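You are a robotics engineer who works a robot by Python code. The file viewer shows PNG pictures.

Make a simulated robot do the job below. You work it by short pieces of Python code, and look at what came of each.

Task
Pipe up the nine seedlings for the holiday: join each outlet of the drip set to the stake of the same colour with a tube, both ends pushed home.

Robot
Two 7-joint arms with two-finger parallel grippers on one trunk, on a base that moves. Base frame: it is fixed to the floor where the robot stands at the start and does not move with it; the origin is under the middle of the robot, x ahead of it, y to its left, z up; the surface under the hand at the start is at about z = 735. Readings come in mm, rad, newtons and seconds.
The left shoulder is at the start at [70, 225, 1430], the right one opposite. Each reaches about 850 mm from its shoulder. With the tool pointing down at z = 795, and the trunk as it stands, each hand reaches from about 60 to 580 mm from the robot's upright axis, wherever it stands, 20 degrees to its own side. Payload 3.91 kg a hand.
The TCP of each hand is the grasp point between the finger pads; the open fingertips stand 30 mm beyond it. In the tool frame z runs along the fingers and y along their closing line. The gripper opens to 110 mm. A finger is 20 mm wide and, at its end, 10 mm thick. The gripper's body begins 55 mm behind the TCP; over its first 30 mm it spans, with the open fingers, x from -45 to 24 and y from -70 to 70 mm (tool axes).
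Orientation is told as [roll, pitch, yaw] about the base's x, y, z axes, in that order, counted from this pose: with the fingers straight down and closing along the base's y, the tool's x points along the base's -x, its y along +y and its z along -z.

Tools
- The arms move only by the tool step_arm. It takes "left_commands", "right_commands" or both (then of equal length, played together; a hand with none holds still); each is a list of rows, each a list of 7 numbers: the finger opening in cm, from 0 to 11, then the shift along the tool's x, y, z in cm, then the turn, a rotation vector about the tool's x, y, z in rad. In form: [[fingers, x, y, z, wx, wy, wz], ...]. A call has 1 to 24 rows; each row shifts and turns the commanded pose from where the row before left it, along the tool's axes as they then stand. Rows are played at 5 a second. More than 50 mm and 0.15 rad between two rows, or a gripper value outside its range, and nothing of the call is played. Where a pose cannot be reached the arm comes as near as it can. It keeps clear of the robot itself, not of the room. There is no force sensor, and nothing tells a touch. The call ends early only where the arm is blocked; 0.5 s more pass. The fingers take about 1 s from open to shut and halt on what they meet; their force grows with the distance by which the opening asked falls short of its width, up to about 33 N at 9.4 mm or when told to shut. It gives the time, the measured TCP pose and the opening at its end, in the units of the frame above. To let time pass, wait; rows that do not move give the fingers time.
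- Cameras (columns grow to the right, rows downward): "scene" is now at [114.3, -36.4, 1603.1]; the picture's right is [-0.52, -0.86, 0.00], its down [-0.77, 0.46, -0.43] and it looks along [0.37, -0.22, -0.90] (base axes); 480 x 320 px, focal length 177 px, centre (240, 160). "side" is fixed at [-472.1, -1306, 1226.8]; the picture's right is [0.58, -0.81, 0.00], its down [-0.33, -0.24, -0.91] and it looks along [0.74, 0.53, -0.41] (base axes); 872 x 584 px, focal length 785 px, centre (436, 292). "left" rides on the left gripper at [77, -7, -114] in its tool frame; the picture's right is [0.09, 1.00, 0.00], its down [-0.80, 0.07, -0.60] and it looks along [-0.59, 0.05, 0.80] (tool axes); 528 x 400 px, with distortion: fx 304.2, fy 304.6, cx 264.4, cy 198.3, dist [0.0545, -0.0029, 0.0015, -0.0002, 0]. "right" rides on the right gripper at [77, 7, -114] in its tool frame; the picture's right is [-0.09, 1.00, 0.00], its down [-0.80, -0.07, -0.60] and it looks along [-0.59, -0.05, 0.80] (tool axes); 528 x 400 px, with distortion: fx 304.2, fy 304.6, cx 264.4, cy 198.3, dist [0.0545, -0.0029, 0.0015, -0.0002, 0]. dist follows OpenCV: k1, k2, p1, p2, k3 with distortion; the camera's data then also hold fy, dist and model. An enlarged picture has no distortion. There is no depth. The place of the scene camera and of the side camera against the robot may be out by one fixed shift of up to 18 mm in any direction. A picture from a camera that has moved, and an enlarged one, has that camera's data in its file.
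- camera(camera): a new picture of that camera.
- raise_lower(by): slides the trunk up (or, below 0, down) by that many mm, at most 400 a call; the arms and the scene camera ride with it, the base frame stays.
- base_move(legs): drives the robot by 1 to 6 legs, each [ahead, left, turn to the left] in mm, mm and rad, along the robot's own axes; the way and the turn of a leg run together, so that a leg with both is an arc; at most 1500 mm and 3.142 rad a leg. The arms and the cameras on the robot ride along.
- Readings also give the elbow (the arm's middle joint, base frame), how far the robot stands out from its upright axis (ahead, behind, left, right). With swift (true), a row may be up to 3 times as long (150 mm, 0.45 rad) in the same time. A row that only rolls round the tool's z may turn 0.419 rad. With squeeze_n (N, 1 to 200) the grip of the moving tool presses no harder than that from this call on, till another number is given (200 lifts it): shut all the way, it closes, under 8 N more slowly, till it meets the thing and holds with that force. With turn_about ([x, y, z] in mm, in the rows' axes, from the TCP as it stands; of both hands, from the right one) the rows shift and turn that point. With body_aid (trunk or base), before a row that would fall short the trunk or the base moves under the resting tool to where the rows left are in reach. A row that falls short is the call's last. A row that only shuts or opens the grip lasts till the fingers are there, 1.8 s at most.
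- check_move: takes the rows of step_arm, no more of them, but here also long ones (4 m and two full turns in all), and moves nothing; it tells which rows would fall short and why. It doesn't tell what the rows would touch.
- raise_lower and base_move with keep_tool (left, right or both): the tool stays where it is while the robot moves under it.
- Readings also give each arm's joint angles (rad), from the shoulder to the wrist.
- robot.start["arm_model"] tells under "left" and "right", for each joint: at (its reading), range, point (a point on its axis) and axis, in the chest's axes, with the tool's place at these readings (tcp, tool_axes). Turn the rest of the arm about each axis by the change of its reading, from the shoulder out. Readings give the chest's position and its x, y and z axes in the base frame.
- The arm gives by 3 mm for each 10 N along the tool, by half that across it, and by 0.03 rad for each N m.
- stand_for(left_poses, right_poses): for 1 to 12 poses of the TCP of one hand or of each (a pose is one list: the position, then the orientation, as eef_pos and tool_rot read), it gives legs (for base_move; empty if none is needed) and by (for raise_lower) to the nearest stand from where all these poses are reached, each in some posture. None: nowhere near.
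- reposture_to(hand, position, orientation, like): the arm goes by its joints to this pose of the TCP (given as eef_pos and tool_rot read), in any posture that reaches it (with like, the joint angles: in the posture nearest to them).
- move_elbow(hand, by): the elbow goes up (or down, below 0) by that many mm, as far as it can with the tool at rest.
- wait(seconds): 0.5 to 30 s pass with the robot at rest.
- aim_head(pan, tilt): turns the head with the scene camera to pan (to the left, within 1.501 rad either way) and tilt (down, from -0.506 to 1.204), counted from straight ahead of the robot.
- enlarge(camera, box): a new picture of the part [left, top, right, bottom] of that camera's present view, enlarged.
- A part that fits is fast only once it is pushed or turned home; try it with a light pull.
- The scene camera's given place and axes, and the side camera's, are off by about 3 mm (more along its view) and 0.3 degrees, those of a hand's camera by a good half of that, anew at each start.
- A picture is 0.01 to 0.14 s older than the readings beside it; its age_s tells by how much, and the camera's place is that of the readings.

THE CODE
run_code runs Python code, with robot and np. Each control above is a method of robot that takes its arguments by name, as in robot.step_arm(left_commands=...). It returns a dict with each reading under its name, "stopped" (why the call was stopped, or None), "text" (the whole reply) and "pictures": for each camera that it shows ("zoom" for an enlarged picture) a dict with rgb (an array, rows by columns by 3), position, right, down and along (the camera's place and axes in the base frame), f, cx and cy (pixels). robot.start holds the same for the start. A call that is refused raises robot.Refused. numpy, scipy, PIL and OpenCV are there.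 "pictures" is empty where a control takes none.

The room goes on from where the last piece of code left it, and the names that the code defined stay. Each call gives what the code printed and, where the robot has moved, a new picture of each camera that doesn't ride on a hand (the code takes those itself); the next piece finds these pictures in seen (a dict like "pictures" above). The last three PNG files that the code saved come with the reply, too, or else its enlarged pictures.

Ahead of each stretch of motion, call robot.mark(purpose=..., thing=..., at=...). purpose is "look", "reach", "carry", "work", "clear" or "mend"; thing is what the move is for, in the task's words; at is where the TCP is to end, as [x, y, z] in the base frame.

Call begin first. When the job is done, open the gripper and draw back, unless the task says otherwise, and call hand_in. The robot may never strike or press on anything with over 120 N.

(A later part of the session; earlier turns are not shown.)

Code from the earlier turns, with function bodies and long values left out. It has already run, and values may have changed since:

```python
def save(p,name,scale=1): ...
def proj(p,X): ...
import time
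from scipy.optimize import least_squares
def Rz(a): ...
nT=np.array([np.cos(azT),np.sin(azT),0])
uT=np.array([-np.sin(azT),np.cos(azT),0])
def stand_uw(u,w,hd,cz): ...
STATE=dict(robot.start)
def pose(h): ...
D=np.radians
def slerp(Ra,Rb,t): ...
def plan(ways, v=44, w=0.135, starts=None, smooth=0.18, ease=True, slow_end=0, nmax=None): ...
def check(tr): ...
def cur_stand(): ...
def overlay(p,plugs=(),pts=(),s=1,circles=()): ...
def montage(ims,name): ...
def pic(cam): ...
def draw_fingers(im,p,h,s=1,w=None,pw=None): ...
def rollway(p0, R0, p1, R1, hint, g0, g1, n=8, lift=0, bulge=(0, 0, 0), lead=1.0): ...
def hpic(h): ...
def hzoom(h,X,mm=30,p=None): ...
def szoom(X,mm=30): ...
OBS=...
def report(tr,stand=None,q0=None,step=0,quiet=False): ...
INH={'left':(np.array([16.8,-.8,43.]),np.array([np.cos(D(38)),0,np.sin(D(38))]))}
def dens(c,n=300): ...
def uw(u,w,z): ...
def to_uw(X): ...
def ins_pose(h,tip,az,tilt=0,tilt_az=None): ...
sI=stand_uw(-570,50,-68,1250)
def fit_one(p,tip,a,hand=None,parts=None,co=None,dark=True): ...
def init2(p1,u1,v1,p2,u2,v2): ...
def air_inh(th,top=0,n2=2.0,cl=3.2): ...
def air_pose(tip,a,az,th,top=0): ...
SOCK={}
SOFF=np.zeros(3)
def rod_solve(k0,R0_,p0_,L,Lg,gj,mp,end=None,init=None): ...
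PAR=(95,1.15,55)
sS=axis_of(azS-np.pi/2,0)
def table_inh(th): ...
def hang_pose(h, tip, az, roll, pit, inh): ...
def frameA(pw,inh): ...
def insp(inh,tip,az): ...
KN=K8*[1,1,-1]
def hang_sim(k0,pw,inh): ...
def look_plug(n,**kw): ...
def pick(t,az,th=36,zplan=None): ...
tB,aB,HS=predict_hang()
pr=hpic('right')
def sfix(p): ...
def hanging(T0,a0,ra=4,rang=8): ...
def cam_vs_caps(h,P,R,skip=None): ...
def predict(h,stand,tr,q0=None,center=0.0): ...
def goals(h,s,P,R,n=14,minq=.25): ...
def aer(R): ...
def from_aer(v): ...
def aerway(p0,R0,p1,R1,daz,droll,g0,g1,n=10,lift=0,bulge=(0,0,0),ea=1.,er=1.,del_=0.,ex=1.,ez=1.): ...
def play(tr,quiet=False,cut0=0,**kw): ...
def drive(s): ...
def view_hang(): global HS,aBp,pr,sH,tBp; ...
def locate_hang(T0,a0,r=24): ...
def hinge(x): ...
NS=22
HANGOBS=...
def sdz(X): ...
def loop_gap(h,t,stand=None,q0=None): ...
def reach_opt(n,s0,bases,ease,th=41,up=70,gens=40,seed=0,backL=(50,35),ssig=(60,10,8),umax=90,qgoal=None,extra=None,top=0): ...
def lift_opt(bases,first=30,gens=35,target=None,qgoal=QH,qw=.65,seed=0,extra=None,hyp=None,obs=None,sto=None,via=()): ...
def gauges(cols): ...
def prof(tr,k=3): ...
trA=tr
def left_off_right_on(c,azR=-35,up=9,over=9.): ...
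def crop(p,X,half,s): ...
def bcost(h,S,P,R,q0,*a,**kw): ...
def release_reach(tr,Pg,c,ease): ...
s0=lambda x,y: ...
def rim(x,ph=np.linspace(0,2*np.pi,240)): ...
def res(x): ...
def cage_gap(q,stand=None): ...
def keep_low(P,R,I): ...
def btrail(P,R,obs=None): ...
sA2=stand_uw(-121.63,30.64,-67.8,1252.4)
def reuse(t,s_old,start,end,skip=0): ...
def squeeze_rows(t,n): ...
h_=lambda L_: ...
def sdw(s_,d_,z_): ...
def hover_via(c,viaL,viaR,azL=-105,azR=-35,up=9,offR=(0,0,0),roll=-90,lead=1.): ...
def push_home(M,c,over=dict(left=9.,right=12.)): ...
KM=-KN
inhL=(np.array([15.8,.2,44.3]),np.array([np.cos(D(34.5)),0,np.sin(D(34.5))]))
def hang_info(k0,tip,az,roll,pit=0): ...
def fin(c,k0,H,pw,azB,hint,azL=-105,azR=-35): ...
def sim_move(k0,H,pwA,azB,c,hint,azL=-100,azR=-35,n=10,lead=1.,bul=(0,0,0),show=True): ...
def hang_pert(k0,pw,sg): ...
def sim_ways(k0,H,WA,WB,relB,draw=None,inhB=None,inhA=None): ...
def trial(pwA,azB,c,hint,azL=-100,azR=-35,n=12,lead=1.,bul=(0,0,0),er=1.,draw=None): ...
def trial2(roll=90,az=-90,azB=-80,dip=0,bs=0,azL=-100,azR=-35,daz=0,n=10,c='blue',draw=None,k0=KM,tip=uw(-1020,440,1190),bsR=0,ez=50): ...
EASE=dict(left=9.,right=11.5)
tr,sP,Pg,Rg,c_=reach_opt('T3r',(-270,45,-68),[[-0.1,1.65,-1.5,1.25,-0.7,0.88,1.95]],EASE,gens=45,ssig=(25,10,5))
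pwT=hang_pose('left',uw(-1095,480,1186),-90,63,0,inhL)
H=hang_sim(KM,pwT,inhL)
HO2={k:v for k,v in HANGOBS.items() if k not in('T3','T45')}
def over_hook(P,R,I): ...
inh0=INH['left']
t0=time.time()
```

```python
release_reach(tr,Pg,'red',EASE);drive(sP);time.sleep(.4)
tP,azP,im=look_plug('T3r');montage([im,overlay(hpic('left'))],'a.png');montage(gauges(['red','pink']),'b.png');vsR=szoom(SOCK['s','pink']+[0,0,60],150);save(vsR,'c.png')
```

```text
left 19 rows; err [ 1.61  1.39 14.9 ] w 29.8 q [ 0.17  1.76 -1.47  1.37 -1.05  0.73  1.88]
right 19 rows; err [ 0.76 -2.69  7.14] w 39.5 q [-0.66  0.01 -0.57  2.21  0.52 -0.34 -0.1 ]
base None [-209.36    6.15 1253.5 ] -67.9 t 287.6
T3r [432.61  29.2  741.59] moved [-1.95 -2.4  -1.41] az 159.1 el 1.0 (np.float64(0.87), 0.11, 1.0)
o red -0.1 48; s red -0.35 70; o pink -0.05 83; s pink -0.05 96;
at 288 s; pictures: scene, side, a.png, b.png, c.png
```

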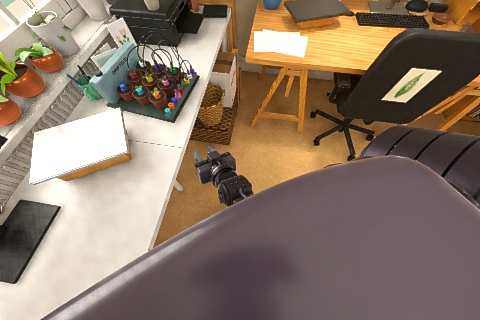

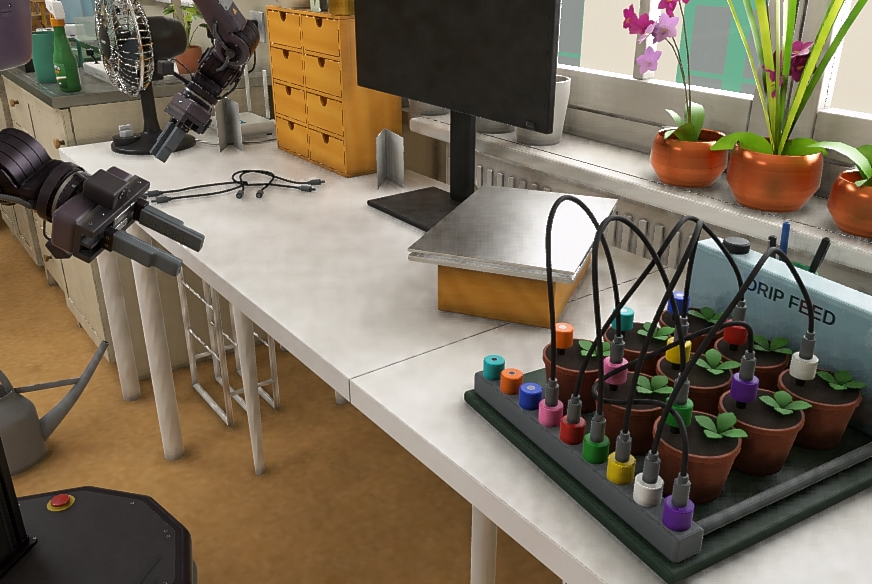

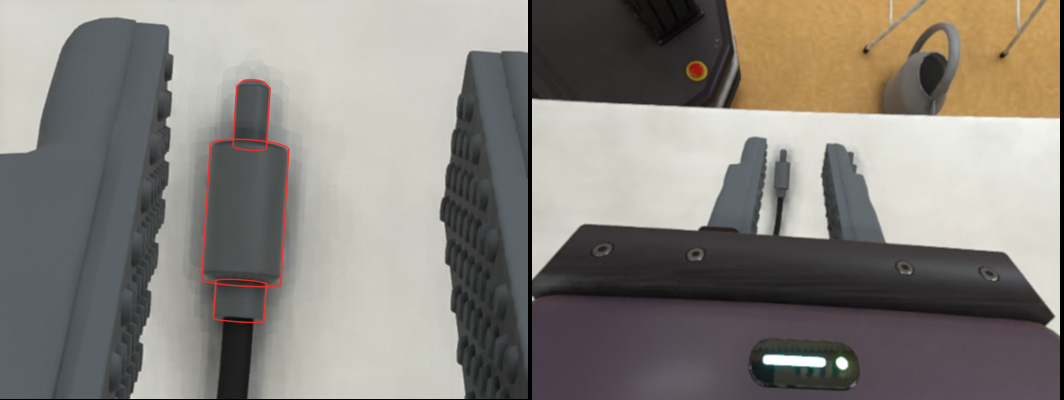

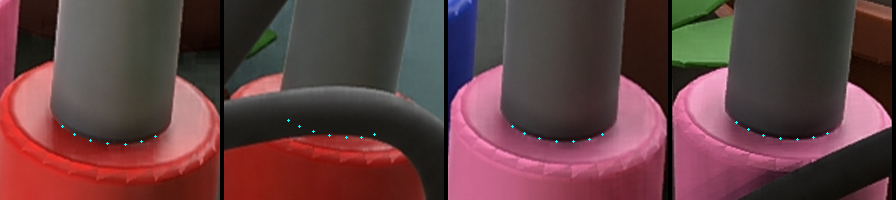

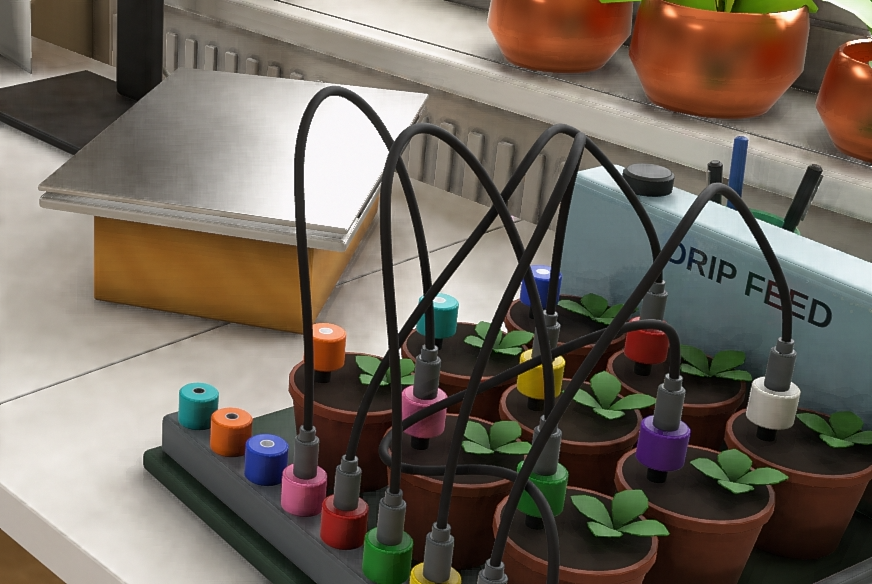

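```python
im=pick(tP,azP,th=41);montage([im],'a.png');print(STATE['left_gripper_width'])
t0=time.time();tr,c_=lift_opt([dict(t=trA['left'],s=sA2,skip=1)],extra=over_hook,gens=70,qw=1.,target=pwT,obs=HO2);print(time.time()-t0);prof(tr)
```

```text
left 8 rows; err [-1.27  0.66  2.1 ] w 11.6 q [ 0.14  1.5  -1.49  1.12 -0.97  0.74  1.89]
in hand [15.12 -0.12 44.19] vs [15.23  0.   44.25] (1.0, 0.04, 1.0)
11.6
cost 18.7 rows 48.0 err 0.0 marg 0.25 cam 137 gap 53 arm 140 trail 0 exit 32 [ 0.56  0.25 -0.67  1.89  0.15 -0.71 -0.68]
left 51 rows; end q [ 0.61  0.31 -0.74  1.88  0.17 -0.71 -0.6 ] err 0.1 margin 0.24@28 cam 135@51 env 43 table@0
  arm gap 144@47 end 161
every row is in reach [array([161., 442., 765.]), array([153., 449., 809.]), array([145., 461., 822.]), array([144., 480., 840.]), array([152., 507., 869.]), array([168., 540., 909.]), array([187., 576., 960.]), array([ 198.,  608., 1016.]), array([ 188.,  629., 1072.]), array([ 127.,  634., 1121.]), array([   2.,  621., 1149.]), array([-132.,  603., 1161.]), array([-266.,  582., 1166.]), array([-399.,  561., 1170.]), array([-532.,  537., 1175.]), array([-660.,  496., 1186.]), array([-709.,  425., 1194.]), array([-696.,  410., 1193.])] [0, 7, 16, 25, 31, 31, 27, 19, 12, 8, 2, -7, -17, -24, -25, -12, 10, 20] {'left': (139.9796876532278, 'laptop'), 'right': (223.851632266896, 'table')}
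54.47398829460144
[161. 442. 765.] [159. -49. 180.] exit [-0.04  1.   -0.  ] [ 0.15  1.49 -1.49  1.1  -0.99  0.75  1.88]
[153. 449. 809.] [ 148.  -56. -173.] exit [-0.32  0.94  0.12] [ 0.16  1.74 -1.47  1.47 -0.86  0.54  1.79]
[145. 461. 822.] [ 131.  -65. -168.] exit [-0.62  0.73  0.28] [ 0.15  1.89 -1.47  1.69 -0.69  0.3   1.56]
[144. 480. 840.] [ 106.  -74. -171.] exit [-0.81  0.4   0.42] [ 0.13  2.02 -1.51  1.85 -0.48  0.13  1.25]
[152. 507. 869.] [ 55. -79. 160.] exit [-0.86  0.01  0.51] [ 0.12  2.15 -1.6   1.93 -0.19  0.06  0.86]
[168. 540. 909.] [ -1. -75. 126.] exit [-0.76 -0.39  0.52] [ 0.12  2.25 -1.73  1.92  0.13  0.1   0.46]
[187. 576. 960.] [-28. -67. 122.] exit [-0.53 -0.72  0.45] [ 0.15  2.31 -1.87  1.81  0.44  0.26  0.12]
[ 198.  608. 1016.] [-45. -59. 128.] exit [-0.2  -0.92  0.32] [ 0.21  2.32 -1.97  1.64  0.7   0.47 -0.14]
[ 188.  629. 1072.] [-62. -53. 135.] exit [ 0.18 -0.96  0.21] [ 0.29  2.32 -1.99  1.45  0.92  0.71 -0.3 ]
[ 127.  634. 1121.] [-86. -49. 135.] exit [ 0.56 -0.81  0.14] [ 0.35  2.33 -1.87  1.36  1.1   1.01 -0.34]
[   2.  621. 1149.] [-110.  -37.  126.] exit [ 0.81 -0.59  0.04] [ 0.41  2.31 -1.62  1.48  1.19  1.22 -0.21]
[-132.  603. 1161.] [-121.  -21.  121.] exit [ 0.87 -0.47 -0.13] [ 0.41  2.21 -1.39  1.67  1.15  1.16 -0.13]
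[-266.  582. 1166.] [-124.   -5.  118.] exit [ 0.84 -0.46 -0.29] [ 0.33  2.03 -1.12  1.83  1.01  0.94 -0.19]
[-399.  561. 1170.] [-122.   11.  113.] exit [ 0.74 -0.54 -0.41] [ 0.28  1.64 -0.81  1.9   0.69  0.69 -0.36]
[-532.  537. 1175.] [-112.   24.  102.] exit [ 0.58 -0.7  -0.41] [ 0.44  1.07 -0.74  1.83  0.39  0.41 -0.6 ]
[-660.  496. 1186.] [-94.  25.  84.] exit [ 0.41 -0.88 -0.22] [ 0.6   0.55 -0.83  1.69  0.42  0.01 -0.77]
[-709.  425. 1194.] [-88.   8.  70.] exit [ 0.39 -0.9   0.17] [ 0.65  0.32 -0.82  1.78  0.34 -0.54 -0.75]
[-696.  410. 1193.] [-90.   0.  63.] exit [ 0.41 -0.85  0.34] [ 0.61  0.31 -0.74  1.88  0.17 -0.71 -0.6 ]
at 290 s; pictures: scene, side, a.png
```

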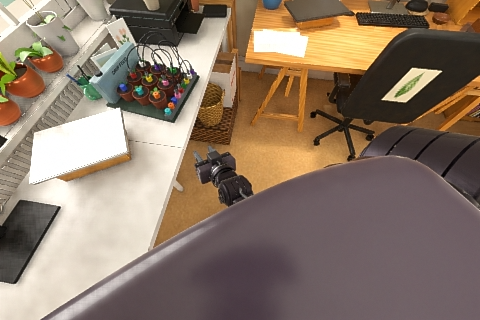

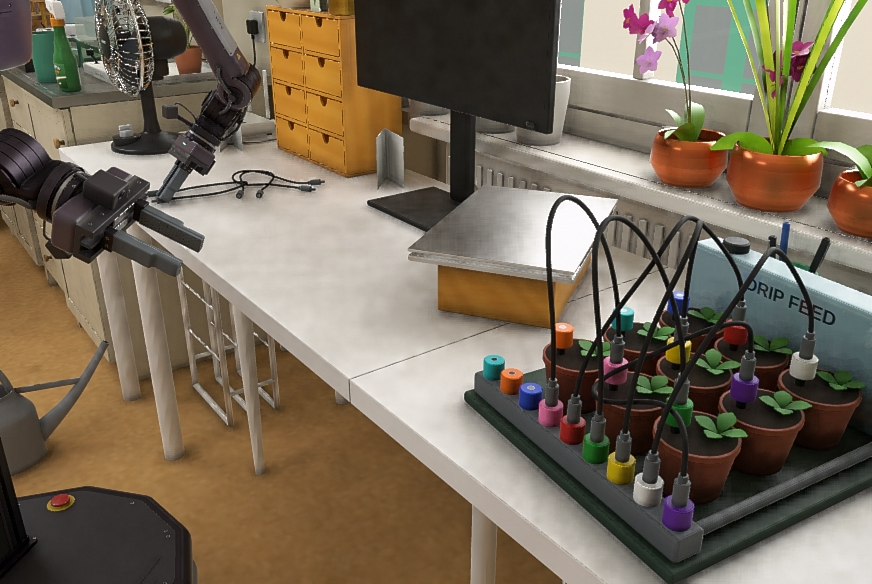

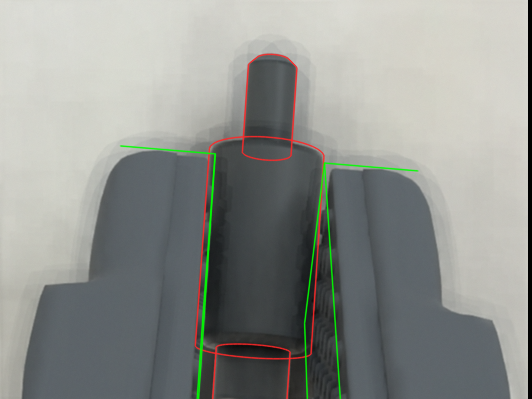

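```python
INH['left']=(INH['left'][0],np.array([np.cos(D(39)),0,np.sin(D(39))]))
def foot_of(P,R): ex=-(R@INH['left'][1]);return P+R@INH['left'][0]+ex*[85,85,40]
def over_hook(P,R,I):
    F=foot_of(P,R);U=F@uT;Wd=F@nT;z=F[:,:,2];low=np.clip((1115-z)/30,0,1);wt=np.minimum(Wd[:,:1]+(z-745)*.7,615)
    return ((low*(hinge(abs(U-178)-32)+hinge(wt-15-Wd)+hinge(Wd-wt-80))).max(1)/12)**2+(hinge(P[:,:,2].max(1)-1240)/30)**2+(hinge(1135-P[:,NS*2//3:,2]).max(1)/20)**2
t0=time.time();P,R=pose('left');trX=tr
tr,c_=lift_opt([dict(t=trX['left'],s=cur_stand(),skip=2)],extra=over_hook,gens=90,qw=1.,target=pwT,obs=HO2,via=[(P+[0,0,110]+nT*50,R,0)]);print(time.time()-t0);prof(tr);print([to_uw(foot_of(p,R_)).round() for p,R_,g in tr['left'][:36:3]])
```

```text
cost 41.7 rows 45.2 err 0.1 marg 0.10 cam 137 gap 54 arm 162 trail 0 exit 30 [ 0.56  0.26 -0.68  1.89  0.15 -0.71 -0.66]
left 49 rows; end q [ 0.62  0.33 -0.76  1.88  0.17 -0.72 -0.57] err 0.1 margin 0.24@3 cam 135@49 env 43 table@0
  arm gap 162@49 end 162
every row is in reach [array([161., 442., 765.]), array([160., 491., 867.]), array([157., 535., 891.]), array([163., 570., 900.]), array([183., 599., 911.]), array([211., 624., 930.]), array([232., 647., 963.]), array([ 220.,  669., 1013.]), array([ 143.,  687., 1068.]), array([  18.,  703., 1116.]), array([-113.,  718., 1157.]), array([-245.,  725., 1194.]), array([-379.,  717., 1221.]), array([-511.,  683., 1236.]), array([-627.,  611., 1239.]), array([-690.,  498., 1223.]), array([-696.,  419., 1197.])] [-2, 1, 17, 28, 28, 19, 6, -3, -7, -13, -21, -27, -30, -26, -12, 8, 20] {'left': (141.23963587488774, 'laptop'), 'right': (223.851632266896, 'table')}
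69.78404569625854
[161. 442. 765.] [159. -49. 180.] exit [-0.04  1.   -0.04] [ 0.15  1.49 -1.49  1.1  -0.99  0.75  1.88]
[160. 491. 867.] [ 157.  -52. -179.] exit [-0.1   1.    0.01] [ 0.22  1.73 -1.37  1.23 -1.23  0.72  1.71]
[157. 535. 891.] [ 138.  -68. -179.] exit [-0.39  0.87  0.29] [ 0.32  1.97 -1.41  1.52 -0.95  0.5   1.66]
[163. 570. 900.] [ 81. -76. 142.] exit [-0.66  0.6   0.46] [ 0.36  2.1  -1.48  1.7  -0.67  0.22  1.5 ]
[183. 599. 911.] [ 31. -67. 110.] exit [-0.85  0.22  0.47] [ 0.35  2.18 -1.59  1.8  -0.36 -0.05  1.22]
[211. 624. 930.] [ 13. -54. 114.] exit [-0.93 -0.17  0.32] [ 0.31  2.21 -1.74  1.81  0.01 -0.24  0.84]
[232. 647. 963.] [  1. -44. 125.] exit [-0.85 -0.52  0.11] [ 0.25  2.2  -1.87  1.76  0.39 -0.28  0.43]
[ 220.  669. 1013.] [-15. -38. 136.] exit [-0.59 -0.81 -0.05] [ 0.19  2.23 -1.93  1.69  0.72 -0.17  0.08]
[ 143.  687. 1068.] [-38. -33. 137.] exit [-0.22 -0.97 -0.13] [ 0.16  2.29 -1.89  1.69  0.99  0.06 -0.13]
[  18.  703. 1116.] [-60. -22. 130.] exit [ 0.08 -0.97 -0.23] [ 0.19  2.31 -1.71  1.73  1.14  0.22 -0.18]
[-113.  718. 1157.] [-74.  -8. 125.] exit [ 0.2  -0.91 -0.35] [ 0.23  2.23 -1.45  1.78  1.15  0.23 -0.18]
[-245.  725. 1194.] [-82.   7. 120.] exit [ 0.21 -0.86 -0.46] [ 0.26  2.   -1.11  1.78  1.05  0.17 -0.23]
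[-379.  717. 1221.] [-85.  21. 112.] exit [ 0.15 -0.85 -0.51] [ 0.31  1.55 -0.73  1.74  0.77  0.15 -0.43]
[-511.  683. 1236.] [-81.  31. 100.] exit [ 0.07 -0.9  -0.43] [ 0.56  0.98 -0.69  1.65  0.56  0.09 -0.68]
[-627.  611. 1239.] [-74.  28.  83.] exit [ 0.06 -0.98 -0.21] [ 0.7   0.58 -0.77  1.59  0.57 -0.15 -0.8 ]
[-690.  498. 1223.] [-78.  11.  70.] exit [ 0.21 -0.97  0.14] [ 0.7   0.37 -0.8   1.74  0.46 -0.55 -0.77]
[-696.  419. 1197.] [-89.   1.  64.] exit [ 0.36 -0.87  0.33] [ 0.63  0.33 -0.76  1.87  0.21 -0.71 -0.6 ]
[array([159., 487., 741.]), array([155., 537., 842.]), array([136., 582., 867.]), array([127., 608., 878.]), array([136., 622., 891.]), array([159., 629., 911.]), array([184., 634., 943.]), array([183., 641., 992.]), array([ 120.,  649., 1047.]), array([   3.,  661., 1099.]), array([-125.,  676., 1146.]), array([-259.,  683., 1188.])]
at 290 s; pictures: scene, side
```

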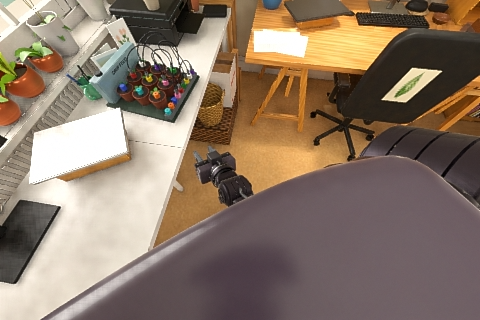

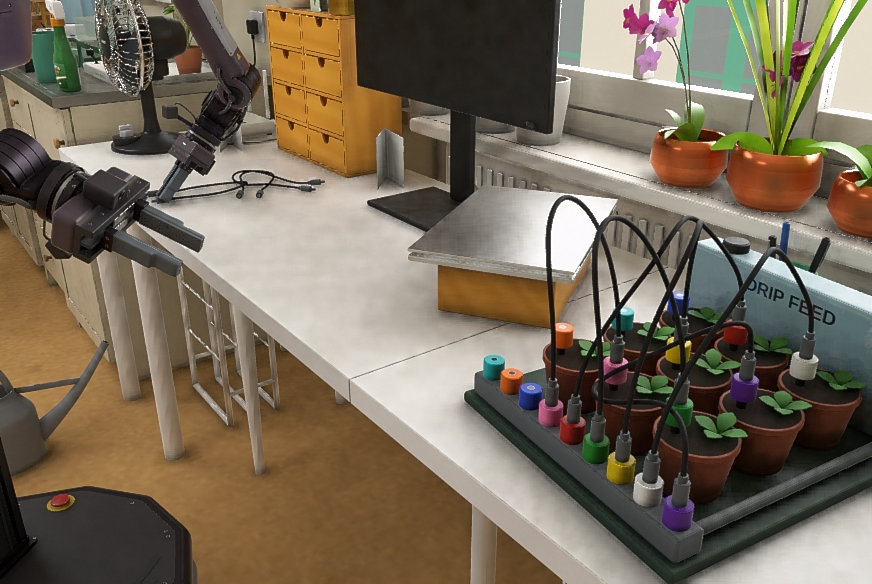

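```python
trC=tr;T=tr['left'];ta=plan({'left':T[1:22]},starts={'left':T[0]},v=40,w=.146,smooth=.3);print(len(ta['left']));assert check(ta)=='every row is in reach'
robot.mark(purpose='work',thing='draw the top tube out of the tangle',at=[float(v) for v in T[27][0]])
play(ta);time.sleep(.5);save(szoom(uw(170,600,850),150),'a.png');save(hpic('left'),'b.png',1.5)
```

```text
23
left 22 rows; err [0.26 1.54 1.8 ] w 11.6 q [ 0.18  2.23 -1.94  1.7   0.74 -0.17  0.08]
at 296 s; pictures: scene, side, a.png, b.png
```

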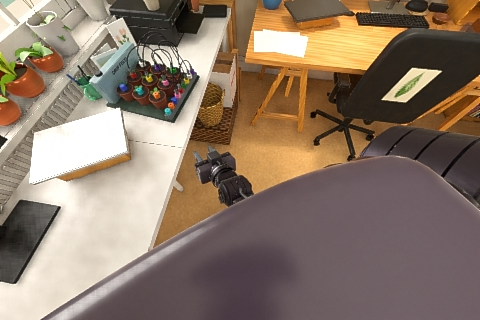

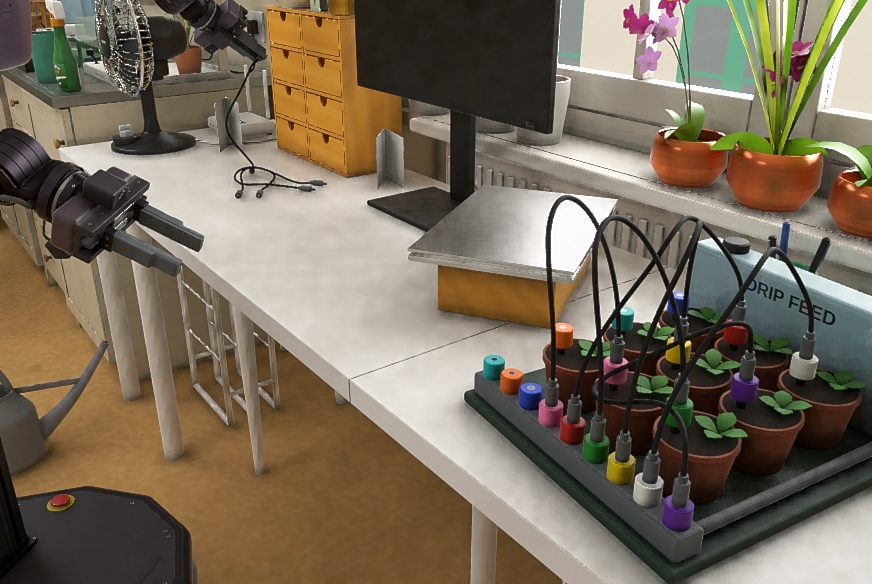

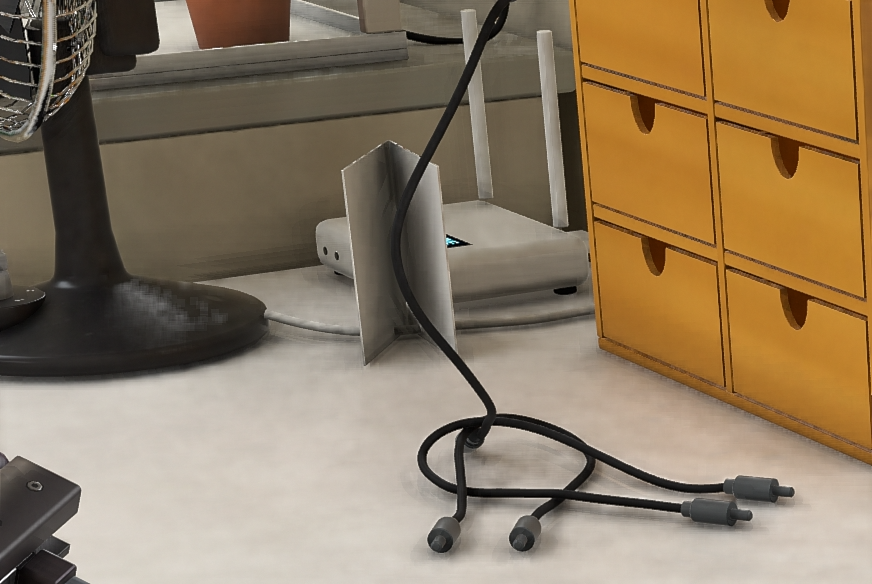

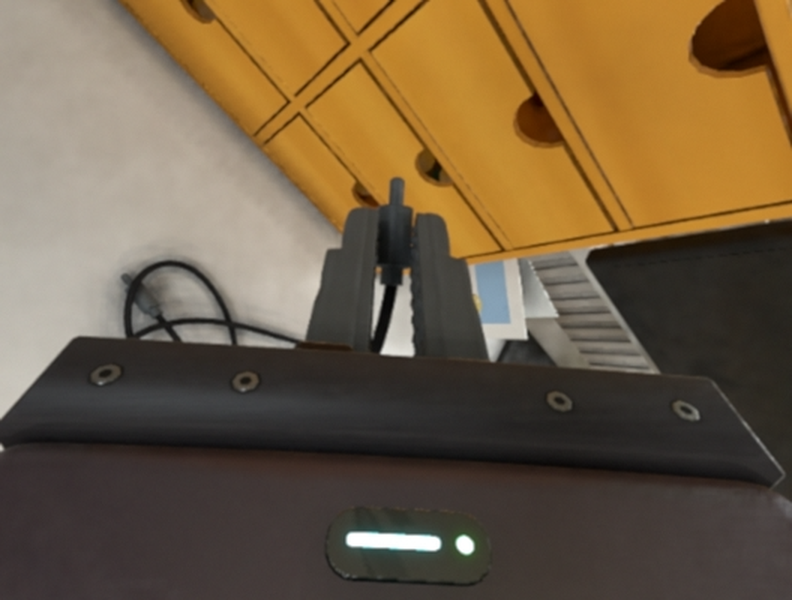

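```python
hp=hpic('left');montage([overlay(hzoom('left',uw(250,660,745),55,p=hp),s=1.46),overlay(szoom(uw(240,650,755),55))],'a.png')
```

```text
at 297 s; pictures: a.png
```

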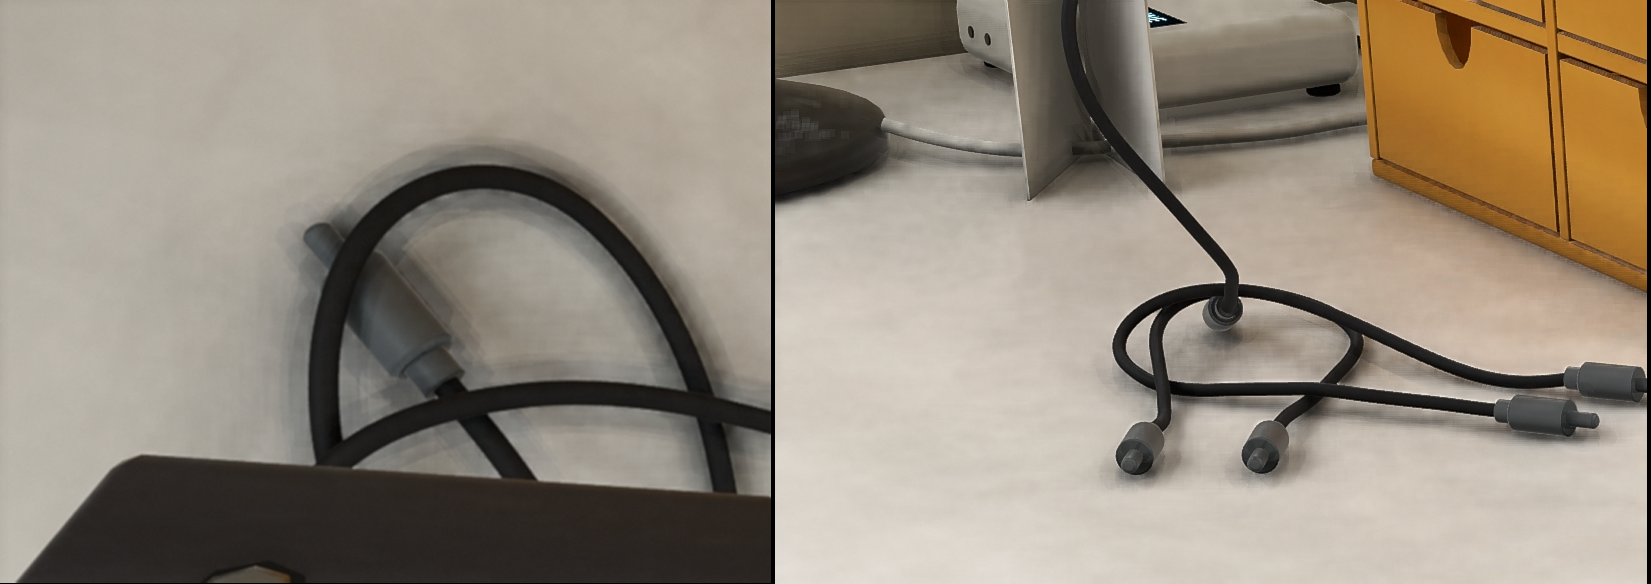

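```python
tb=plan({'left':T[22:29]},starts={'left':T[21]},v=26,w=.1,smooth=.3);print(len(tb['left']));assert check(tb)=='every row is in reach'
play(tb);time.sleep(.5);save(szoom(uw(100,640,850),170),'a.png')
```

```text
14
left 13 rows; err [-2.35  0.95  0.34] w 11.6 q [ 0.23  2.3  -1.64  1.76  1.16  0.25 -0.19]
at 300 s; pictures: scene, side, a.png
```

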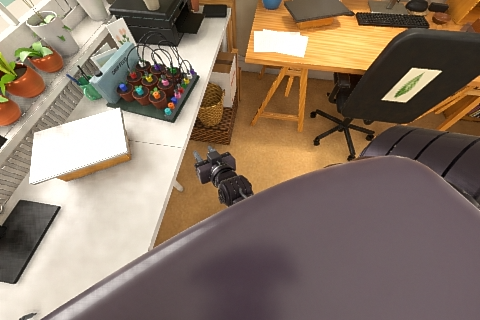

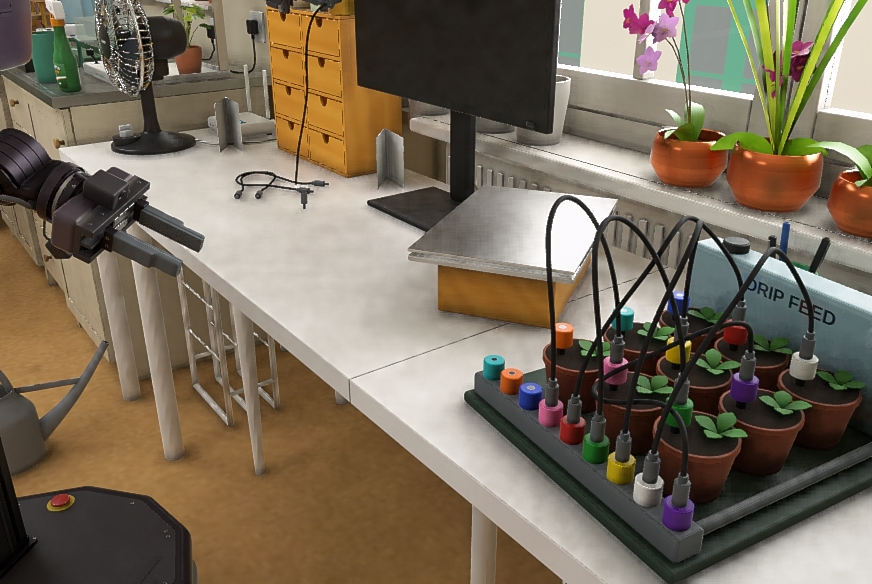

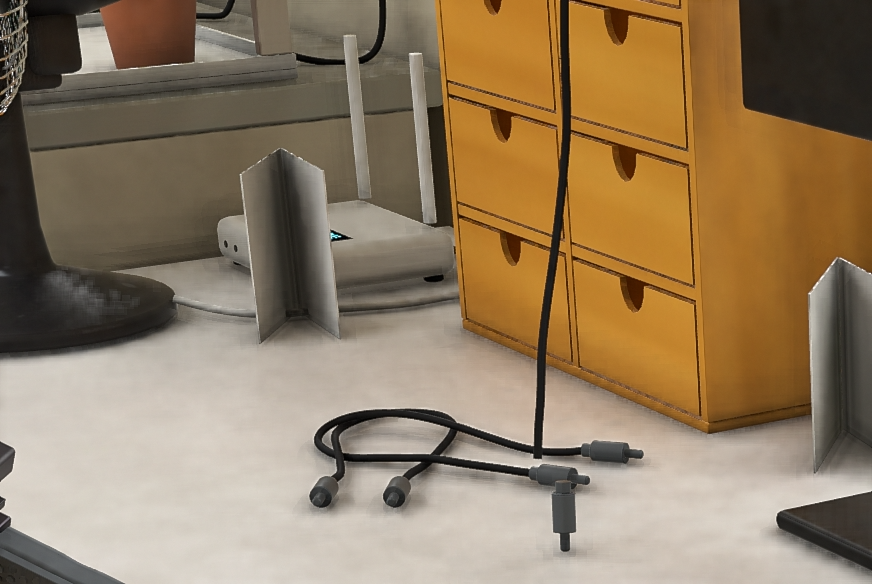

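```python
def hang_track(t,k0,step=2):
    k=k0*.4;out=[]
    for P,R,g in t[::step]:
        pa,Ra=frameA((P,R),INH['left']);k,(X,Rs),E=rod_solve(k0,Ra,pa,365,*PAR,init=k);e=X[-1]+Rs[-1,:,0]*38.7;Y=np.r_[X,[e]]
        gp=min((float(np.linalg.norm(np.maximum(abs((Y-c)@A.T)-hs,0),axis=1).min()),n) for n,(c,A,hs) in OBS.items());out.append((to_uw(P).round().tolist(),to_uw(e).round().tolist(),round(gp[0]),gp[1]))
    return out
for r_ in hang_track(T[28:],KM): print(r_)
```

```text
([-25.0, 708.0, 1130.0], [-88.0, 599.0, 766.0], 31, 'table')
([-113.0, 718.0, 1157.0], [-155.0, 598.0, 794.0], 59, 'table')
([-200.0, 724.0, 1182.0], [-225.0, 600.0, 821.0], 86, 'table')
([-289.0, 725.0, 1204.0], [-299.0, 600.0, 845.0], 110, 'table')
([-379.0, 717.0, 1221.0], [-376.0, 594.0, 866.0], 131, 'laptop')
([-468.0, 698.0, 1233.0], [-454.0, 577.0, 883.0], 82, 'laptop')
([-553.0, 664.0, 1238.0], [-531.0, 545.0, 895.0], 59, 'laptop')
([-627.0, 611.0, 1239.0], [-598.0, 490.0, 901.0], 80, 'laptop')
([-679.0, 537.0, 1232.0], [-639.0, 411.0, 899.0], 153, 'laptop')
([-694.0, 463.0, 1213.0], [-638.0, 335.0, 886.0], 154, 'table')
([-696.0, 419.0, 1197.0], [-626.0, 293.0, 871.0], 154, 'table')
at 300 s; pictures: none, as the robot has not moved
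```

```python
tc=plan({'left':T[29:]},starts={'left':T[28]},v=46,w=.143,smooth=.3,slow_end=1.5);print(len(tc['left']));q=report(tc);c_=check(tc);assert c_=='every row is in reach',c_
robot.mark(purpose='carry',thing='tube to the drip set',at=[float(v) for v in pwT[0]])
play(tc);drive(sI)
def view_hang(k0=KN,corr=None):
    global pr,sH,HS,tBp,aBp
    hpic('left');HS=hang_sim(k0,pose('left'),INH['left']);aBp=HS[2][-1,:,0];tBp=HS[1][-1]+aBp*38.7;time.sleep(1.5);tBp=tBp+(-nT*30+uT*10+[0,0,8] if corr is None else corr)
    pr=hpic('right');sH=sfix(szoom(tBp-aBp*18,70));montage([overlay(pr,[(tBp,aBp)]),overlay(sH,[(tBp,aBp)],s=.68)],'a.png');print(to_uw(tBp))
view_hang(KM,np.zeros(3))
```

```text
23
left 22 rows; end q [ 0.64  0.34 -0.77  1.88  0.18 -0.72 -0.55] err 0.1 margin 0.28@1 cam 134@22 env 56 pot@0
  arm gap 164@22 end 164
left 22 rows; err [-4.51  2.95  0.21] w 11.6 q [ 0.65  0.37 -0.8   1.91  0.2  -0.73 -0.54]
base None [-567.59   51.32 1254.  ] -67.8 t 311.0
[-980.61  320.67  869.3 ]
at 313 s; pictures: scene, side, a.png
```

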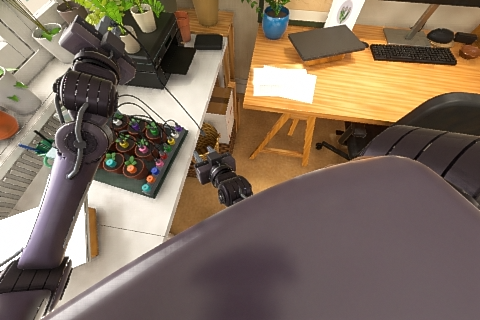

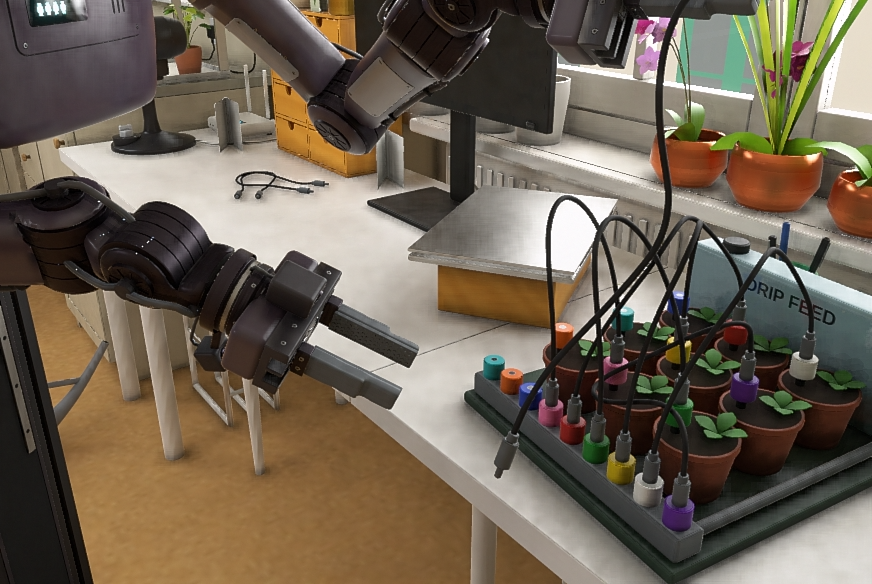

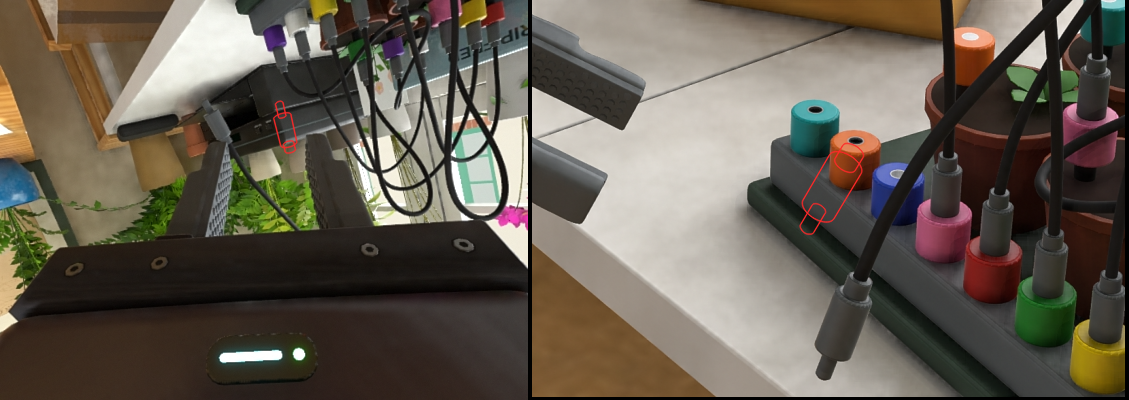

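```python
sd_=sfix(pic('side'));hp=hpic('right');T0,a0,q_=init2(hp,(206,101),(228,141),sd_,(498,477),(514,433));print(to_uw(T0),to_uw(a0),q_)
tB,aB=locate_hang(T0,a0,r=10)
uvS=[(682,8),(668,25),(660,60),(661,120),(667,180),(666,230),(652,265),(620,305),(580,345),(545,380),(520,420)]
pa,Ra=frameA(pose('left'),INH['left'])
def k_of(x): c,s_=np.cos(x[0]),np.sin(x[0]);return np.c_[np.zeros(25),-KM[:,2]*s_*x[1],KM[:,2]*c*x[1]]
def hang_of(x): return rod_solve(k_of(x),Ra,pa,365,x[2],x[3],PAR[2],init=k_of(x)*.4)
def res(x):
    k,(X,Rs),E=hang_of(x);a=Rs[-1,:,0];U=proj(sd_,dens(X));return np.r_[X[-1]+a*38.7-tB,(a-aB)*60,[np.linalg.norm(U-w,axis=1).min()*.5 for w in np.array(uvS)],(x[1]-1)*20,(x[2]-95)*.3,(x[3]-1.15)*10]
sol=least_squares(res,[0.,1.,95,1.15],diff_step=[.02,.02,.02,.02],x_scale=[.3,.2,10,.3],max_nfev=20) if 0 else None
best=[]
for ang in np.radians([-40,-25,-10,0,10,25,40]):
    for Lg in(85,95,105):
        x=[ang,1.,Lg,1.15];r=res(x);best.append((round(float(np.linalg.norm(r))),round(np.degrees(ang)),Lg,to_uw(r[:3]).round()))
print(sorted(best,key=lambda b:b[0])[:5])
```

```text
[-1022.14   288.23   851.6 ] [ 0.09 -0.3  -0.95] (0.8, 3.2, 36.2)
coarse 0.88
coarse 0.78
(0.0, 0.3, 39.8)
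B [-1023.69   291.73   849.49] [ 0.12 -0.28 -0.95] miss [-0.99  0.02 -1.12] (((0.86, 0.07, 0.95), (0.97, 0.04, 0.99)), (None, 0.06, 0.95), (None, 0.05, 0.99), 82)
B [-1023.49   291.3    848.01] [ 0.12 -0.28 -0.95] miss [-0.11  0.   -0.12] (((0.95, 0.07, 1.0), (0.99, 0.06, 1.0)), (None, 0.07, 1.0), (None, 0.06, 1.0), 82)
B [-1023.52   291.28   847.95] [ 0.12 -0.28 -0.95] miss [-0.09  0.   -0.1 ] (((0.97, 0.06, 0.99), (0.98, 0.05, 1.0)), (None, 0.06, 0.99), (None, 0.05, 1.0), 82)
moved 0.07
[(29, -25, 95, array([-5., -1., 20.])), (43, -10, 95, array([27., 13., 20.])), (47, -25, 85, array([-12.,  34.,   1.])), (50, -10, 85, array([ 5., 41.,  1.])), (59, -40, 95, array([-39.,  -1.,  22.]))]
at 314 s; pictures: a.png
```

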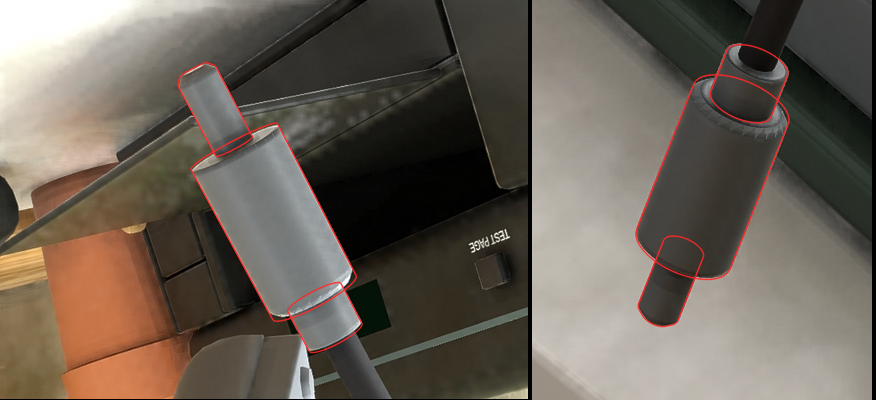

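```python
def trial3(ang,azB,dip=0,daz=0,azL=-97,azR=-35,n=10,c='blue',draw=None,bs=0,ez=50,er=1.):
    k0=k_of([D(ang),1.]);pwA=pose('left');H=hang_sim(k0,pwA,INH['left']);k,X,Rs,E=H;inhB=air_inh(40);aB_=Rs[-1,:,0];tB_=X[-1]+aB_*38.7;PB,RB,_=air_pose(tB_,aB_,D(azB),40);relB=RB.T@Rs[-1]
    WA=aerway(*pwA,*insp(INH['left'],SOCK['s',c]-[0,0,10],D(azL)),0,-90,0,0,n=n,bulge=sS*bs+[0,0,ez],del_=dip,er=er);WB=rollway(PB,RB,*insp(inhB,SOCK['o',c]-[0,0,10],D(azR)),0,0,0,n=n,lift=20)
    WA=[(p,Rz(D(daz)*4*t*(1-t))@R,g) for (p,R,g),t in zip(WA,np.linspace(0,1,n+1)[1:])]
    gs,Xs=sim_ways(k0,H,WA,WB,relB,draw,inhA=INH['left']);return [int(((X-(X[0]+X[-1])/2)@sS)[8:17].mean()) for X in Xs],min(g[0] for g in gs),[tuple(sdz(x).astype(int).tolist()) for x in Xs[-1][6:20:4]]
print(sdz(pose('left')[0]),sdz(tB))
for ang in(-25,-45):
    for kw in[dict(azB=-80),dict(azB=-60),dict(azB=-40),dict(azB=-60,daz=20),dict(azB=-40,daz=20)]: print(ang,kw,*trial3(ang,**kw))
for azB in(-70,-55,-40):
    P,R,d=air_pose(tB,aB,D(azB),40);t=plan({'right':[(P-d*30,slerp(pose('right')[1],R,.8),40),(P,R,36)]});print(azB,np.degrees(aer(R)).round());report(t)
```

```text
[  34.    5. 1195.] [  23. -152.  848.]
-25 {'azB': -80} [-11, -19, -29, -42, -54, -66, -74, -79, -81, -79] 7 [(-195, 165, 900), (-234, 132, 867), (-237, 78, 858), (-190, 42, 870)]
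-25 {'azB': -60} [-11, -17, -26, -38, -50, -61, -70, -76, -79, -77] 8 [(-196, 166, 899), (-234, 136, 862), (-233, 83, 848), (-187, 47, 865)]
-25 {'azB': -40} [-10, -15, -22, -32, -43, -54, -63, -69, -72, -71] 12 [(-196, 167, 896), (-231, 139, 854), (-223, 90, 834), (-180, 54, 858)]
-25 {'azB': -60, 'daz': 20} [-6, -6, -7, -9, -17, -34, -53, -66, -74, -77] 8 [(-196, 166, 899), (-234, 136, 862), (-233, 83, 848), (-187, 47, 865)]
-25 {'azB': -40, 'daz': 20} [-5, -3, -1, 0, 1, 0, -33, -55, -66, -71] 12 [(-196, 167, 896), (-231, 139, 854), (-223, 90, 834), (-180, 54, 858)]
-45 {'azB': -80} [-46, -53, -61, -69, -75, -81, -84, -86, -85, -81] -2 [(-196, 166, 906), (-237, 126, 886), (-239, 70, 881), (-190, 35, 880)]
-45 {'azB': -60} [-45, -52, -60, -68, -74, -80, -84, -86, -85, -82] -2 [(-198, 167, 906), (-239, 129, 882), (-239, 74, 873), (-190, 39, 876)]
-45 {'azB': -40} [-45, -52, -59, -66, -73, -78, -82, -85, -85, -82] -2 [(-199, 168, 906), (-240, 132, 879), (-237, 79, 864), (-189, 43, 872)]
-45 {'azB': -60, 'daz': 20} [-42, -46, -51, -58, -64, -71, -77, -81, -83, -82] -2 [(-198, 167, 906), (-239, 129, 882), (-239, 74, 873), (-190, 39, 876)]
-45 {'azB': -40, 'daz': 20} [-41, -45, -50, -56, -62, -69, -75, -80, -82, -82] -2 [(-199, 168, 906), (-240, 132, 879), (-237, 79, 864), (-189, 43, 872)]
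-70 [-82. -55. -15.]
right 7 rows; end q [ 0.   -0.33 -0.44  1.82  1.35 -0.91 -1.1 ] err 0.1 margin 0.07@7 cam 130@7 env 163 pots@7
  arm gap 75@7 end 75
-55 [-61. -57.  -8.]
right 7 rows; end q [-0.03  0.04 -0.46  1.96  0.71 -1.31 -0.52] err 0.0 margin 0.29@2 cam 96@7 env 182 pots@7
  arm gap 111@7 end 111
-40 [-39. -58.   1.]
right 8 rows; end q [-0.05 -0.2   0.08  1.95 -0.7  -1.38  0.1 ] err 0.1 margin 0.20@8 cam 84@8 env 199 pots@8
  arm gap 143@8 end 143
at 314 s; pictures: none, as the robot has not moved
```

```python
def waysL(pwA,end,droll,dpit,daz,n=10,ez=50,peak=.45):
    W=aerway(*pwA,*end,0,-90,0,0,n=n,bulge=[0,0,ez]);out=[]
    for (p,R,g),t in zip(W,np.linspace(0,1,n+1)[1:]):
        b=np.sin(np.pi*t**(np.log(.5)/np.log(peak)))**2;out.append((p,from_aer(aer(R)+D(np.array([daz,dpit,droll]))*b),g))
    return out
def trial4(ang,azB,droll=0,dpit=0,daz=0,azL=-97,azR=-35,n=10,c='blue',draw=None,peak=.45):
    k0=k_of([D(ang),1.]);pwA=pose('left');H=hang_sim(k0,pwA,INH['left']);k,X,Rs,E=H;inhB=air_inh(40);aB_=Rs[-1,:,0];tB_=X[-1]+aB_*38.7;PB,RB,_=air_pose(tB_,aB_,D(azB),40);relB=RB.T@Rs[-1]
    WA=waysL(pwA,insp(INH['left'],SOCK['s',c]-[0,0,10],D(azL)),droll,dpit,daz,n,peak=peak);WB=rollway(PB,RB,*insp(inhB,SOCK['o',c]-[0,0,10],D(azR)),0,0,0,n=n,lift=20)
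    gs,Xs=sim_ways(k0,H,WA,WB,relB,draw,inhA=INH['left']);return [int(((X-(X[0]+X[-1])/2)@sS)[8:17].mean()) for X in Xs],min(g[0] for g in gs)
t0=time.time()
for kw in[dict(droll=-35),dict(dpit=25),dict(dpit=-25),dict(daz=35),dict(droll=-35,daz=30),dict(droll=-35,dpit=-25),dict(droll=-35,daz=30,peak=.65),dict(daz=45,peak=.7),dict(daz=35,dpit=-25,peak=.65)]: print(kw,*trial4(-25,-45,**kw))
for kw in[dict(azL=-75),dict(azL=-60),dict(azR=-55),dict(azR=-55,azL=-80)]: print(kw,*trial4(-25,-45,**kw))
print(time.time()-t0)
```

```text
{'droll': -35} [-8, -9, -11, -14, -23, -39, -56, -68, -74, -73] 10
{'dpit': 25} [-8, -11, -16, -24, -36, -50, -62, -71, -75, -73] 10
{'dpit': -25} [-11, -19, -29, -38, -48, -58, -66, -72, -74, -73] 10
{'daz': 35} [-6, 0, 9, 19, 26, 27, -32, -63, -73, -73] 10
{'droll': -35, 'daz': 30} [-5, 0, 8, 14, 20, 25, -26, -60, -72, -73] 8
{'droll': -35, 'dpit': -25} [-9, -10, -9, -6, -5, -36, -56, -68, -73, -73] 10
{'droll': -35, 'daz': 30, 'peak': 0.65} [-10, -13, -14, -6, 12, 28, 38, 48, 47, -73] 10
{'daz': 45, 'peak': 0.7} [-10, -15, -19, -16, 7, 39, 52, 55, 48, -73] 10
{'daz': 35, 'dpit': -25, 'peak': 0.65} [-10, -14, -17, -10, 22, 45, 55, 58, 49, -73] 10
{'azL': -75} [-8, -11, -16, -22, -30, -40, -50, -58, -61, -59] 6
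{'azL': -60} [-7, -9, -10, -10, -8, 17, 48, 63, 70, 72] 19
{'azR': -55} [-9, -13, -19, -27, -36, -47, -55, -61, -63, -60] 18
{'azR': -55, 'azL': -80} [-8, -10, -13, -16, -21, -27, -31, 60, 70, 73] 17
19.07520627975464
at 314 s; pictures: none, as the robot has not moved
```

```python
for ang in(-15,-28,-40):
    for kw in[dict(azL=-65,azR=-50),dict(azL=-65,azR=-50,daz=20,peak=.55),dict(azL=-55,azR=-55,daz=15)]: print(ang,kw,*trial4(ang,-50,**kw))
inh0=INH['right'];INH['right']=air_inh(40)
for azL,azR in[(-65,-50),(-55,-55)]:
    Pl,Rl=ins_pose('left',SOCK['s','blue']+[0,0,-10.6],D(azL));Pr,Rr=ins_pose('right',SOCK['o','blue']+[0,0,-10.6],D(azR));P,R,d=air_pose(tB,aB,D(-50),40)
    qr=predict('right',cur_stand(),plan({'right':[(P,R,0)]})['right'])[-1,:7]
    t=plan({'left':waysL(pose('left'),(Pl,Rl),0,0,15),'right':rollway(P,R,Pr,Rr,0,0,0,n=10,lift=20)},starts={'left':pose('left')+(0,),'right':(P,R,0)});report(t,q0={'left':STATE['left_joint angles'],'right':qr});print(cam_vs_caps('left',Pl,Rl),cam_vs_caps('right',Pr,Rr),{c:v for c,v in loop_gap('left',t['left']).items()})
INH['right']=inh0
```

```text
-15 {'azL': -65, 'azR': -50} [14, 18, 25, 37, 50, 63, 72, 78, 81, 81] 21
-15 {'azL': -65, 'azR': -50, 'daz': 20, 'peak': 0.55} [14, 21, 33, 46, 58, 67, 74, 79, 81, 81] 20
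-15 {'azL': -55, 'azR': -55, 'daz': 15} [16, 25, 37, 49, 60, 69, 76, 81, 83, 82] 20
-28 {'azL': -65, 'azR': -50} [-13, -16, -19, -23, -28, -33, -39, -42, 68, 71] 9
-28 {'azL': -65, 'azR': -50, 'daz': 20, 'peak': 0.55} [-13, -12, -7, 6, 26, 42, 53, 62, 69, 71] 19
-28 {'azL': -55, 'azR': -55, 'daz': 15} [-11, -7, 1, 14, 30, 45, 58, 68, 74, 75] 19
-40 {'azL': -65, 'azR': -50} [-36, -41, -47, -54, -60, -66, -71, -74, -74, -71] -3
-40 {'azL': -65, 'azR': -50, 'daz': 20, 'peak': 0.55} [-36, -38, -40, -39, -40, -45, -56, -67, -72, -71] -3
-40 {'azL': -55, 'azR': -55, 'daz': 15} [-34, -35, -34, -35, -37, -45, -55, -62, -65, -62] -2
left 14 rows; end q [ 0.12  0.08  0.08  1.59 -0.11 -0.82  0.11] err 0.1 margin 0.48@14 cam 112@8 env 46 pots@14
right 14 rows; end q [ 0.02 -0.11 -0.85  1.51  0.6  -0.69 -0.09] err 0.0 margin 0.29@14 cam 92@1 env 51 pots@14
  arm gap 68@7 end 84
(87.6, ('s', 'orange')) (127.3, ('o', 'teal')) {'green': (57, 8, 153), 'purple': (121, 10, 125), 'pink': (35, 8, 102), 'yellow': (50, 9, 70)}
left 14 rows; end q [ 0.13  0.11 -0.1   1.57  0.23 -0.84  0.12] err 0.1 margin 0.46@7 cam 111@9 env 32 pots@14
right 14 rows; end q [ 0.08 -0.11 -0.95  1.46  0.74 -0.72 -0.01] err 0.0 margin 0.29@14 cam 92@1 env 47 pots@14
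  arm gap 38@14 end 38
(61.2, ('s', 'orange')) (121.8, ('o', 'teal')) {'green': (49, 8, 135), 'purple': (110, 13, 111), 'pink': (26, 9, 88), 'yellow': (49, 9, 57)}
at 314 s; pictures: none, as the robot has not moved
```

```python
k0B=k_of([D(-24),1.]);HB=hang_sim(k0B,pose('left'),INH['left'])
def take(tB,aB,az=-66,th=40):
    P0,R0_=pose('right');P,R,d=air_pose(tB,aB,D(az),th);dist=(P-P0)@d;print('approach',R0_.T@(P-P0))
    robot.mark(purpose='reach',thing='hanging end of the tube',at=[float(v) for v in P])
    far=np.linalg.norm(P-P0)>75;W=[(P-d*48+[0,0,8],slerp(R0_,R,.85),40),(P-d*25,R,40),(P,R,36)] if far else [(P-d*min(max(dist*.6,18),30),slerp(R0_,R,.8),40),(P,R,36)]
    tr=plan({'right':W},v=24 if far else 20,w=.12 if far else .1,slow_end=1 if far else 0);c=check(tr);assert c=='every row is in reach',c
    q=report(tr);assert q['info']['right'][2]>72
    tr['right']+=[tr['right'][-1],(P,R,0.)];play(tr)
    INH['right']=air_inh(th);hpic('right');P,R=pose('right');tip=P+R@INH['right'][0];a=R@INH['right'][1];z=hzoom('right',tip-a*16,22)
    t1,a1,q=fit_one(z,tip,a,'right',None,dict(ra=5,rl=2,rang=0),False);INH['right']=(R.T@(t1-P),INH['right'][1]);print('in hand',INH['right'][0],'vs',air_inh(th)[0],q)
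    s=sfix(szoom(t1-a*14+SOFF,22));u=proj(s,t1-a*18)[0].astype(int);im=np.pad(draw_fingers(overlay(s,[(t1,a)]),s,'right'),((250,250),(250,250),(0,0)))[u[1]+50:u[1]+450,u[0]+80:u[0]+420]
    return [draw_fingers(overlay(z,[(t1,a1)]),z,'right'),im]
tB,aB,_=hanging(tB,aB,3,4)
montage(take(tB,aB,-52),'a.png');print(STATE['right_gripper_width'])
```

```text
B [-1023.51   291.28   847.95] [ 0.12 -0.28 -0.95] miss [-0.08  0.   -0.09] (((0.97, 0.06, 0.99), (0.99, 0.05, 0.99)), (None, 0.06, 0.99), (None, 0.05, 0.99), 82)
approach [-31.23 -34.    95.3 ]
right 9 rows; end q [-0.07 -0.   -0.37  1.98  0.51 -1.32 -0.46] err 0.0 margin 0.26@3 cam 93@7 env 185 pots@9
  arm gap 117@9 end 117
right 11 rows; err [-0.56 -0.82  0.87] w 11.7 q [-0.06  0.01 -0.39  1.99  0.53 -1.33 -0.47]
in hand [18.55 -0.5  39.76] vs [19.29  0.   40.4 ] (0.92, 0.05, 1.0)
11.7
at 317 s; pictures: scene, side, a.png
```

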